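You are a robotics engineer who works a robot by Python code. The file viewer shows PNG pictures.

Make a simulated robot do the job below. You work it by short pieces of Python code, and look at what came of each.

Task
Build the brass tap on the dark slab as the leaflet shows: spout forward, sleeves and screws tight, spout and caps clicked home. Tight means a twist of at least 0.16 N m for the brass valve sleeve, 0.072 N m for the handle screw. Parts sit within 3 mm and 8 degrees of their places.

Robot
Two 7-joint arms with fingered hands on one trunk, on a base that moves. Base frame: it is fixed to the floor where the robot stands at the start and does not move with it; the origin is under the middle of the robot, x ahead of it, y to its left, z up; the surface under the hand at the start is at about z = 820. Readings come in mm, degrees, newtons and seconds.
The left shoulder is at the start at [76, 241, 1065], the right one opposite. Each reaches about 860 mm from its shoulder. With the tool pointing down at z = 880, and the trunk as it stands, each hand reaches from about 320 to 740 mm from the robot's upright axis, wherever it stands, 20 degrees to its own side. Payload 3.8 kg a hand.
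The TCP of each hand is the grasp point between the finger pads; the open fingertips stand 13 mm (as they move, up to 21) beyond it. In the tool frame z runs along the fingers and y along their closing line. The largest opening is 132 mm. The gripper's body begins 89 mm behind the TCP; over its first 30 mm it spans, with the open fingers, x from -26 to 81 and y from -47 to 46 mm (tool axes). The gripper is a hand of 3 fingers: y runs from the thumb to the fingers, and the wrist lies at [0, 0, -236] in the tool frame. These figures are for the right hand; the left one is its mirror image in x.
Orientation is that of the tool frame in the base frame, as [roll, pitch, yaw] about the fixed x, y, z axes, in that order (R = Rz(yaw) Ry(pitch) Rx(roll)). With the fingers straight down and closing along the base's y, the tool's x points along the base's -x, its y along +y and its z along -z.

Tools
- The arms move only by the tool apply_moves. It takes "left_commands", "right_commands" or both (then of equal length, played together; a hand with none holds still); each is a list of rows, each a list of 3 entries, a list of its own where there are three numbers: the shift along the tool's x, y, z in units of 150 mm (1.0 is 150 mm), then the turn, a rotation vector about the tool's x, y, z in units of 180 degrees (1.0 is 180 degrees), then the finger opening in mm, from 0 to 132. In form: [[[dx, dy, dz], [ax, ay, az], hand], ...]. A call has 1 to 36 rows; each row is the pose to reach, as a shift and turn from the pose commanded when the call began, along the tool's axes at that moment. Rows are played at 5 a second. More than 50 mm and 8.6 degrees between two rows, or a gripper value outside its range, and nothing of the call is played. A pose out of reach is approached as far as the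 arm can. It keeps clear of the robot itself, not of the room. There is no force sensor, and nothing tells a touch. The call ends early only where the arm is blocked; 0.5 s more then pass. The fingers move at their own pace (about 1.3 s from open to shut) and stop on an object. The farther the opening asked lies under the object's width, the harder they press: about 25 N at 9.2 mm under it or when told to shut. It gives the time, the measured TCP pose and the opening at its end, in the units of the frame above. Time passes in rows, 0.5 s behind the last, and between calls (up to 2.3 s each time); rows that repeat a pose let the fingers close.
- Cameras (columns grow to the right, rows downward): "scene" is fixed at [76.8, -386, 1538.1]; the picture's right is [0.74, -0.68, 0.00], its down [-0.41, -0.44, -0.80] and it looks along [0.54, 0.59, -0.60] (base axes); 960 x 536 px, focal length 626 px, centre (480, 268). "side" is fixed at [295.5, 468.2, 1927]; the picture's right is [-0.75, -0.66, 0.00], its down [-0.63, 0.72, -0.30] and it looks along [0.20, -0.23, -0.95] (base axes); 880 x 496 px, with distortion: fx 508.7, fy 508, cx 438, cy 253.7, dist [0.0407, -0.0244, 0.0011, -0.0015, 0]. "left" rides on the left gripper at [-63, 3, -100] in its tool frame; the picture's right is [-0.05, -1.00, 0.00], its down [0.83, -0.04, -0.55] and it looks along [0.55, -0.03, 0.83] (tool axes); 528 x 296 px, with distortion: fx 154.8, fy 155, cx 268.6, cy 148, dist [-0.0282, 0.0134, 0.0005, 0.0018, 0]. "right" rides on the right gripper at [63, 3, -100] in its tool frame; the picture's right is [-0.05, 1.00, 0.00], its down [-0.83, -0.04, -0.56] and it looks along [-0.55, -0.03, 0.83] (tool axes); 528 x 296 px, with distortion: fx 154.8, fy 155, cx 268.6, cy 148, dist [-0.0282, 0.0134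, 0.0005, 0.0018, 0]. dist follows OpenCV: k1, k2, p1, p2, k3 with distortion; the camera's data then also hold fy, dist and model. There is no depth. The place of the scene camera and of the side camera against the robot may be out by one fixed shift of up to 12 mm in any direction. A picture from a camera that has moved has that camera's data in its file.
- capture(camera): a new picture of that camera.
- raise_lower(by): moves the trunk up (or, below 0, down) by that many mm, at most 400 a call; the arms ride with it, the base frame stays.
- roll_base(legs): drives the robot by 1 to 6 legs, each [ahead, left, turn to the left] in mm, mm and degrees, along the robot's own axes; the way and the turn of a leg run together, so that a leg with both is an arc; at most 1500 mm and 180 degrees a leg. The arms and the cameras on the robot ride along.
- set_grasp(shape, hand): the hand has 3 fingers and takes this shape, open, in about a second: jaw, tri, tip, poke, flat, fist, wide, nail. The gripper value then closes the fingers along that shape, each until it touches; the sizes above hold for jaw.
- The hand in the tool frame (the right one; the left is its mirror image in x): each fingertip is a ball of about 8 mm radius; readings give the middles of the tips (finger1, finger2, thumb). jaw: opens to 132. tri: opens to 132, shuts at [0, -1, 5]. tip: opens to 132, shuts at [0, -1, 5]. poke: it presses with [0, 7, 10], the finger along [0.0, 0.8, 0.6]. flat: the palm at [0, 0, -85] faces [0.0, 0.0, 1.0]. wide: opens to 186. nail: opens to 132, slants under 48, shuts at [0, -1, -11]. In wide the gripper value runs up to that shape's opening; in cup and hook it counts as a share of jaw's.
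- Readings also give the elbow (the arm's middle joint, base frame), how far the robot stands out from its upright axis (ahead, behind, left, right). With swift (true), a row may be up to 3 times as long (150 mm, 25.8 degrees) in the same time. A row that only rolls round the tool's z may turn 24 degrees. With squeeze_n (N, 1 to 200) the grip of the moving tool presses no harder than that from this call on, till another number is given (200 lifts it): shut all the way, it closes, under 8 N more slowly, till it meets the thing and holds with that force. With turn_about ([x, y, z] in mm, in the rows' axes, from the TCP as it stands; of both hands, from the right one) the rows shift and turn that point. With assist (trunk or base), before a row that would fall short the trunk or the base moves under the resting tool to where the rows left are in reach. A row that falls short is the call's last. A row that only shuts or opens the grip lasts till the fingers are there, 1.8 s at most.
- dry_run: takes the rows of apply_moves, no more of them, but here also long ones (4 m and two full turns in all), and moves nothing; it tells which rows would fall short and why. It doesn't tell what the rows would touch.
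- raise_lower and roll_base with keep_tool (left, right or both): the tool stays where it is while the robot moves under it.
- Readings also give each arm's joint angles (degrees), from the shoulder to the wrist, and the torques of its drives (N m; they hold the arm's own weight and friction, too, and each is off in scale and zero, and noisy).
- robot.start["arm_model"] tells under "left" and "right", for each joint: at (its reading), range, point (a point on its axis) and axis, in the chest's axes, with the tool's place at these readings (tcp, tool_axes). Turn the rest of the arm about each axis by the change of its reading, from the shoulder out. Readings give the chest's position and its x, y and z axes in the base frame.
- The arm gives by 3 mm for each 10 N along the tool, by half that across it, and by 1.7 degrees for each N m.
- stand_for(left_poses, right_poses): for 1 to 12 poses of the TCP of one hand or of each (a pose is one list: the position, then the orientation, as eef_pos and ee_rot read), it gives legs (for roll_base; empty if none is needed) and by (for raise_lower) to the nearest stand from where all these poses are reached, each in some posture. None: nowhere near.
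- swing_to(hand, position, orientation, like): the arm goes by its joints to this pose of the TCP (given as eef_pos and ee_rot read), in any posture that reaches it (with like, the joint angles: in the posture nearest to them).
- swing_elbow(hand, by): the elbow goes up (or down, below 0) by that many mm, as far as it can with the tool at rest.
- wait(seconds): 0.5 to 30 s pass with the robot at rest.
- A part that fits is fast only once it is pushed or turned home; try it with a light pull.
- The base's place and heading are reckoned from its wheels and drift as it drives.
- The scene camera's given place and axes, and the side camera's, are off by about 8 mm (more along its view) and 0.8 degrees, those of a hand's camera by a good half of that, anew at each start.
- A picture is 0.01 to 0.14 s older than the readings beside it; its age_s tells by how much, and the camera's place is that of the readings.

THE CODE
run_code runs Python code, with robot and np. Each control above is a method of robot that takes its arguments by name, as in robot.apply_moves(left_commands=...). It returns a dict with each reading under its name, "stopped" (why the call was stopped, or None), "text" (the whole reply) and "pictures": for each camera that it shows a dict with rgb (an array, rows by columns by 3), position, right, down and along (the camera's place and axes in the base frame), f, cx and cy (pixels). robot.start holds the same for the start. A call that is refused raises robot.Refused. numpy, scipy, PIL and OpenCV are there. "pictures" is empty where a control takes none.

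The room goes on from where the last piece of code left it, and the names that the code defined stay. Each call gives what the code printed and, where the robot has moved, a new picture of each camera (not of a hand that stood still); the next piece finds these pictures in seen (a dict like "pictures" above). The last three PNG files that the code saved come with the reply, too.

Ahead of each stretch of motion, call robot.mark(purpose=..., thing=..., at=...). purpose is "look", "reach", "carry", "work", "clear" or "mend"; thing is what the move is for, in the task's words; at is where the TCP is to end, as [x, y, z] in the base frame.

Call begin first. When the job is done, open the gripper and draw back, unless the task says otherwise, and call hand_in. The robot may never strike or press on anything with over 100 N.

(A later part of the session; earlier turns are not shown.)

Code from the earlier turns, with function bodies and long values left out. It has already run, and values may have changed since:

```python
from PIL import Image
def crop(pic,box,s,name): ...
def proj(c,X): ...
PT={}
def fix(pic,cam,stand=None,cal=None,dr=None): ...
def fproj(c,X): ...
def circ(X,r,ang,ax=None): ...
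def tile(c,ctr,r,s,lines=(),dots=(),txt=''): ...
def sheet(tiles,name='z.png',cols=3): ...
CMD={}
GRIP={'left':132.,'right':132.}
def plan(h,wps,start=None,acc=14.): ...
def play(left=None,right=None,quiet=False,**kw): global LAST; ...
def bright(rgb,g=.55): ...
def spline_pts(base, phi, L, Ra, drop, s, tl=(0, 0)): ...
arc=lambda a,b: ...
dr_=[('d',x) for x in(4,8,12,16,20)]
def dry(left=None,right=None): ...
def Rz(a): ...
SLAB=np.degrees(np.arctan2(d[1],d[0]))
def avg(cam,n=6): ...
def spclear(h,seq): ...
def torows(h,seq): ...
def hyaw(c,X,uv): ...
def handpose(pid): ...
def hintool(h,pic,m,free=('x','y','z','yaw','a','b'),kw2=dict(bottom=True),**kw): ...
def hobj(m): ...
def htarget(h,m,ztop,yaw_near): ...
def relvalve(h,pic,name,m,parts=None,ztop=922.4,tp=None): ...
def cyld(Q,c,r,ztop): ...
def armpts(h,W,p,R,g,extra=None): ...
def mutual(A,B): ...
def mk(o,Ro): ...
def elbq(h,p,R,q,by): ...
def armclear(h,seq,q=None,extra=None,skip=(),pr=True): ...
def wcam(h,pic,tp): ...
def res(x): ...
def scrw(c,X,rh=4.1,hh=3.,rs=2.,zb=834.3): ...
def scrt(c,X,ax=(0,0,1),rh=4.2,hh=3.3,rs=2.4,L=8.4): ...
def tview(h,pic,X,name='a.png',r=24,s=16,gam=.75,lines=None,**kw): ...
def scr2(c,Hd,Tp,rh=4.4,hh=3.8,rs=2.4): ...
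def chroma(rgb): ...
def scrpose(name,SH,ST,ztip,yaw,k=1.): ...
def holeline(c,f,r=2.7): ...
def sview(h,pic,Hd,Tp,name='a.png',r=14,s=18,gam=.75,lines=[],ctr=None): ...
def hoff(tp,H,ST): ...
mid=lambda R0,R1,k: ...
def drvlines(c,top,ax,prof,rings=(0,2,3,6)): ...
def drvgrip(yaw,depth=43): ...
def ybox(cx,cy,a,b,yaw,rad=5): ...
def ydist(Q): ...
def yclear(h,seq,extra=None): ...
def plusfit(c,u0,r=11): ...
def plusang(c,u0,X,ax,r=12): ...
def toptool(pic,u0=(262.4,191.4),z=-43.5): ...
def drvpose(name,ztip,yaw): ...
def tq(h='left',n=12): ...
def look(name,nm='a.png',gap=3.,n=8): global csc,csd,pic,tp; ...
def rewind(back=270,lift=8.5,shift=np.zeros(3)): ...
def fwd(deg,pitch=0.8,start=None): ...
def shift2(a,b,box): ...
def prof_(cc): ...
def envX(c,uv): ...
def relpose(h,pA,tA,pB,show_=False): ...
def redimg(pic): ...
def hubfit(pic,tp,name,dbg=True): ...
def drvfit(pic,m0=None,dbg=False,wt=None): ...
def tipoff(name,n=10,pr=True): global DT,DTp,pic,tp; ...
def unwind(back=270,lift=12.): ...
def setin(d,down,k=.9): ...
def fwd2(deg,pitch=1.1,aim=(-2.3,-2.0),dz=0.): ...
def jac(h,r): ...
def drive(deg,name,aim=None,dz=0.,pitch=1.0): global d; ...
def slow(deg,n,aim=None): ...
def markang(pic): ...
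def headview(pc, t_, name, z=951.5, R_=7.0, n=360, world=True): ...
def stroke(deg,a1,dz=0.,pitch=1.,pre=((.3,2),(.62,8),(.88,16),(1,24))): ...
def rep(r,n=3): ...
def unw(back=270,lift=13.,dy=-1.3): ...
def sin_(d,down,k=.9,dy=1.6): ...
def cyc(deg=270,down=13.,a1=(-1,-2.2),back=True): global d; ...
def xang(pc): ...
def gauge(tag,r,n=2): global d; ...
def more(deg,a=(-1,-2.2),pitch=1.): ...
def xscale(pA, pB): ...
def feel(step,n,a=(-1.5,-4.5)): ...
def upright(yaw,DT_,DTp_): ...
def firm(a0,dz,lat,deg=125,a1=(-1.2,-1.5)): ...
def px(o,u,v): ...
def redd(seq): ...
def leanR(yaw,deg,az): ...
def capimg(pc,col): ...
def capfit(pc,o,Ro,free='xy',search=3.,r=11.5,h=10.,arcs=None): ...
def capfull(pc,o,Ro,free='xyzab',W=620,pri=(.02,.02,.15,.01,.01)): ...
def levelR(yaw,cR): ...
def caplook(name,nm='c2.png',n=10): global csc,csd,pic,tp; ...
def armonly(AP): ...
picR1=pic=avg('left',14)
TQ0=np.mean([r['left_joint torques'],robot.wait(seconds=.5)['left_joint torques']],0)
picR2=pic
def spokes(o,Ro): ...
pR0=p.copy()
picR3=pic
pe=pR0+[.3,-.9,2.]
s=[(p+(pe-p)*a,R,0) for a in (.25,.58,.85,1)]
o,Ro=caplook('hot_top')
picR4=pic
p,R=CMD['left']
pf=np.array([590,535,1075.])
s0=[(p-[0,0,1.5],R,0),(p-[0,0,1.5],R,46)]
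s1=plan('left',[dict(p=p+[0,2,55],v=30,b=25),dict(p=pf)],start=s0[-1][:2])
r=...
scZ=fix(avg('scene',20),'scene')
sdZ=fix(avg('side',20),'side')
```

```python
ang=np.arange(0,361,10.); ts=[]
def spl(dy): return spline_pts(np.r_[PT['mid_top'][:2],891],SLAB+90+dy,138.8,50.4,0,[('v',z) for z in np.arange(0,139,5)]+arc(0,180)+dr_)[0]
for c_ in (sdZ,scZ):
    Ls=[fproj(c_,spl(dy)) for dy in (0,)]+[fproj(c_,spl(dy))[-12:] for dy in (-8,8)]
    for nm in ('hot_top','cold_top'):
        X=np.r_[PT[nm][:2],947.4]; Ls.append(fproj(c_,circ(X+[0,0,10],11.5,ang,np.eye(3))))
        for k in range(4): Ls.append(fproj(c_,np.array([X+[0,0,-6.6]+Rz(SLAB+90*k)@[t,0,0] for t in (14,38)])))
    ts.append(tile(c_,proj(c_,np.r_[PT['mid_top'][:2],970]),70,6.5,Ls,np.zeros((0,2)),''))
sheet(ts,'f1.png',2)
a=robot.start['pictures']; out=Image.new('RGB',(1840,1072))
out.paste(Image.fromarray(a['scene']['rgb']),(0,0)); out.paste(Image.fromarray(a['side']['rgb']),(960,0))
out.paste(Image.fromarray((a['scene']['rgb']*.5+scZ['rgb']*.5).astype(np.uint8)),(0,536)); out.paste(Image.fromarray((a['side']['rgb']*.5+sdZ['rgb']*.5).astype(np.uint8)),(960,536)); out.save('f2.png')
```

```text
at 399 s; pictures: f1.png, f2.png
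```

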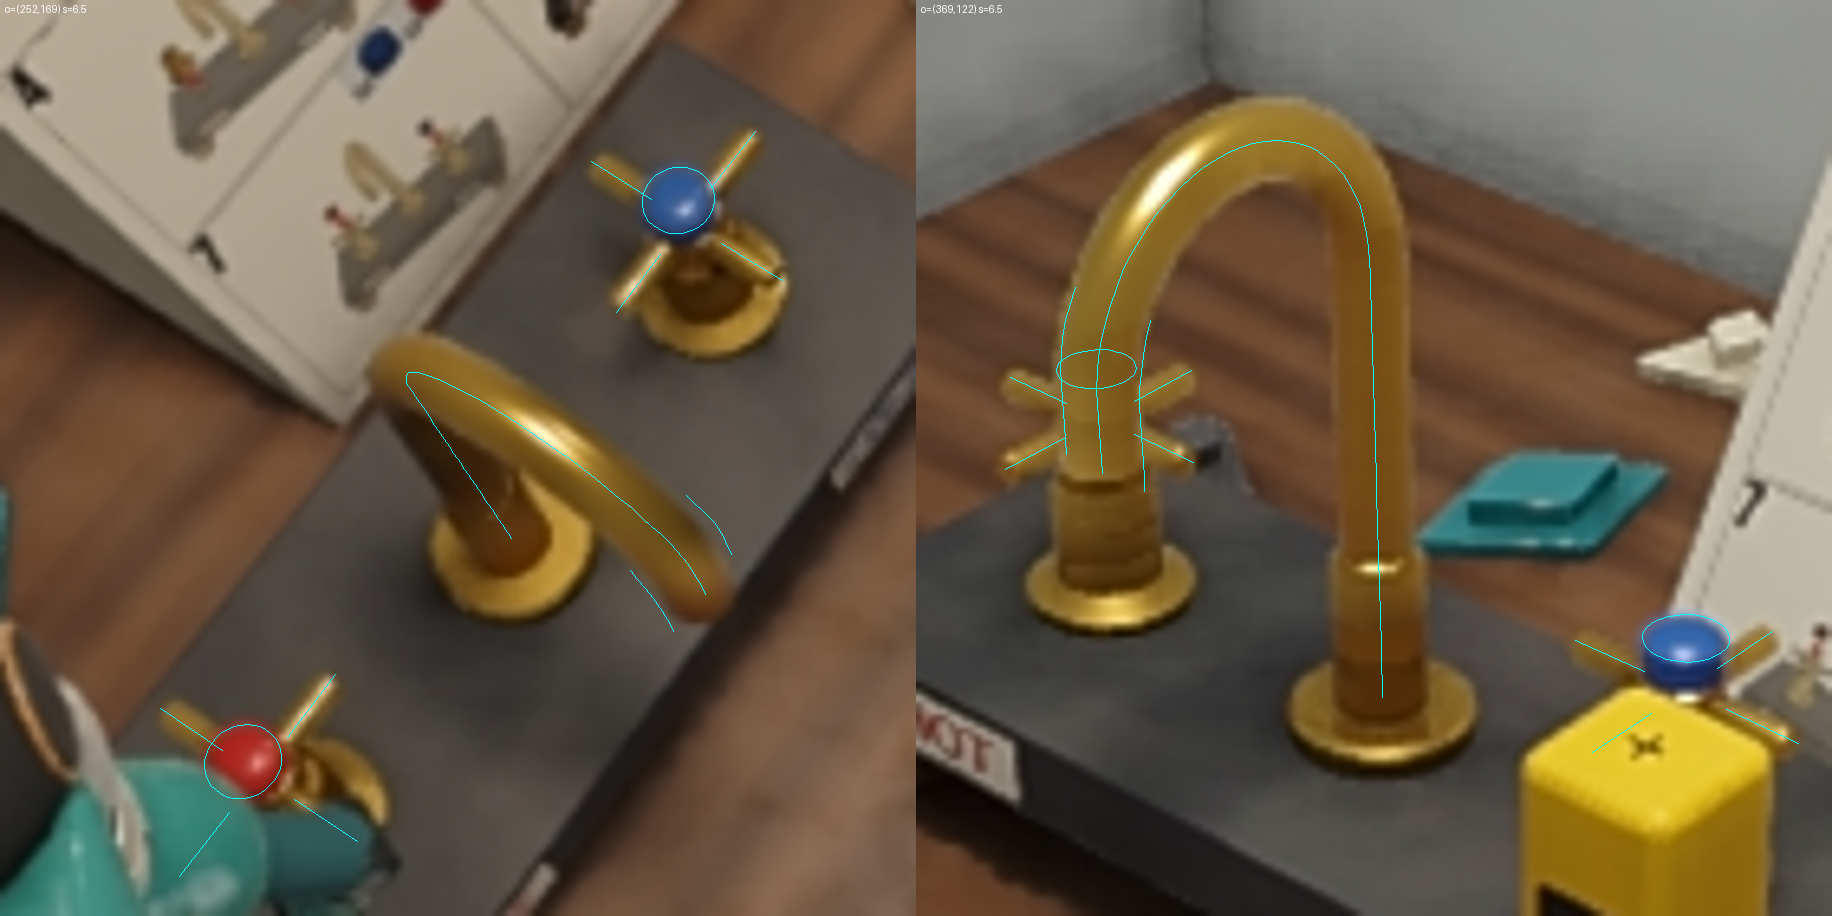

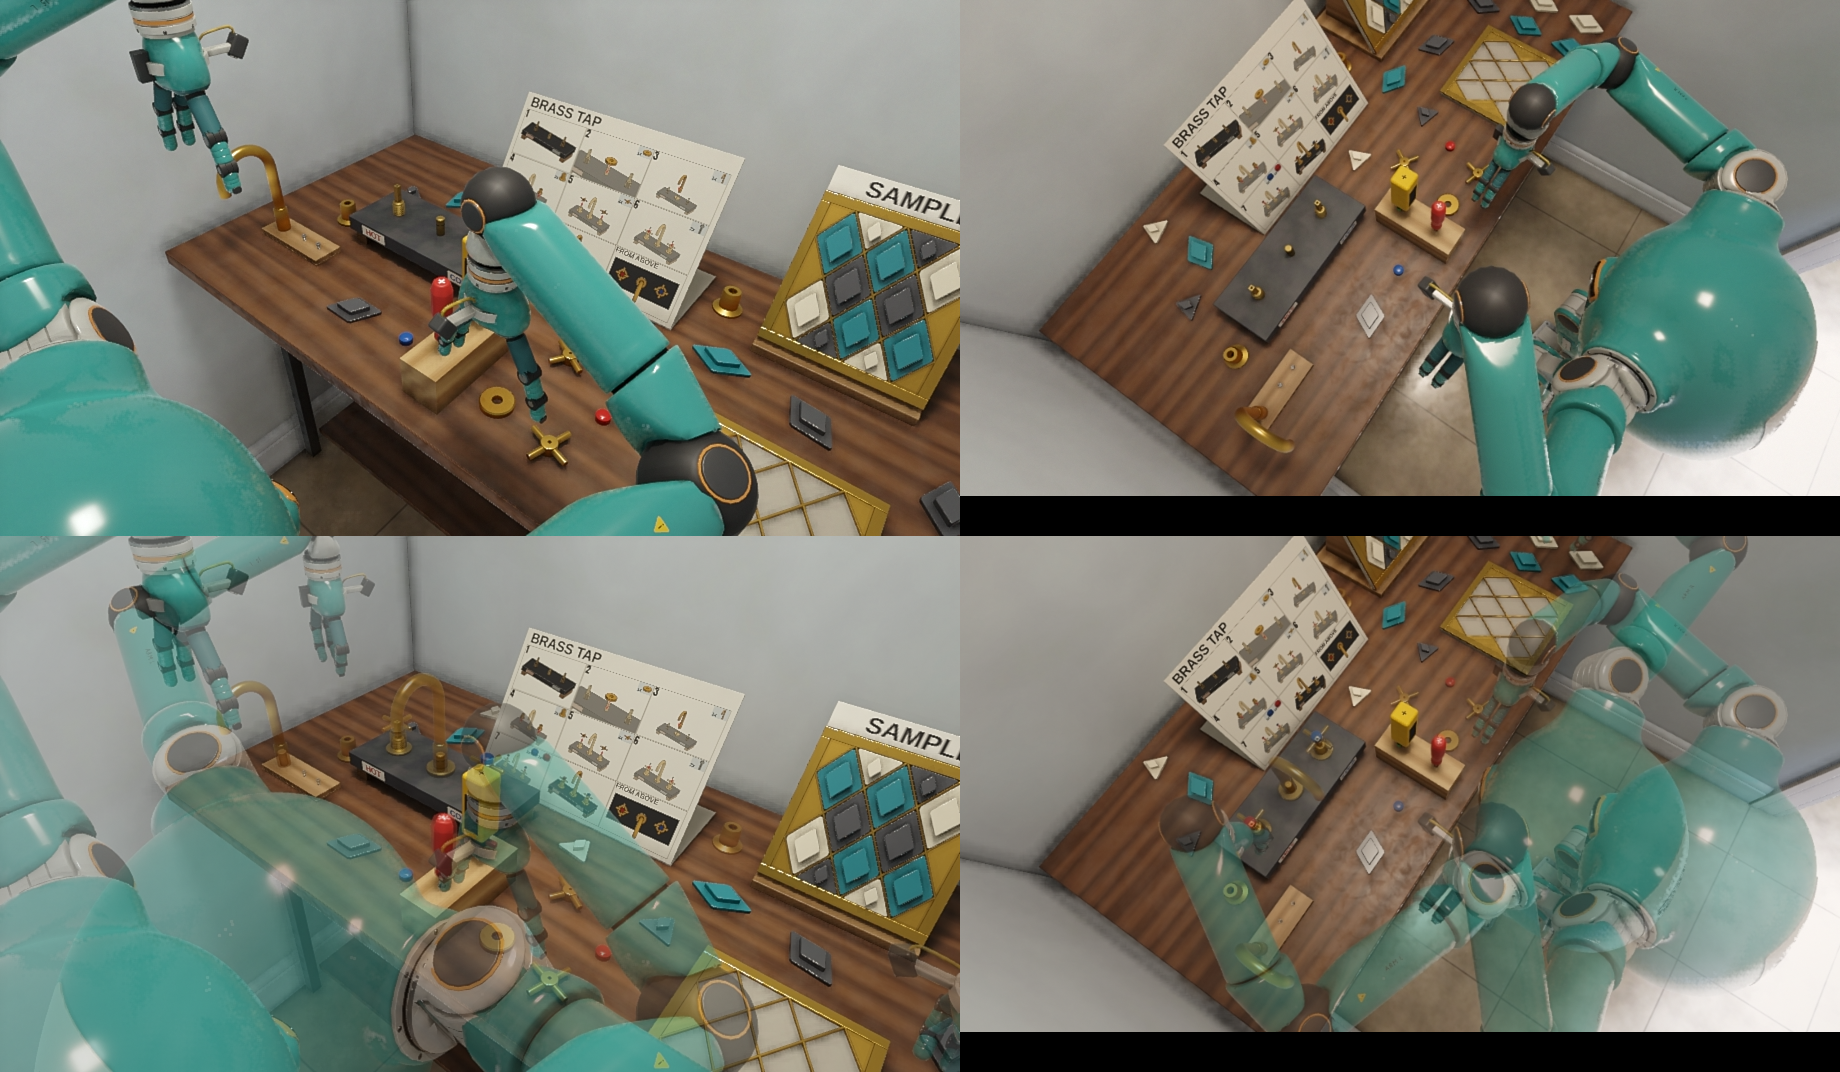

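Request:
hand_in()

```text
Handed in.
```

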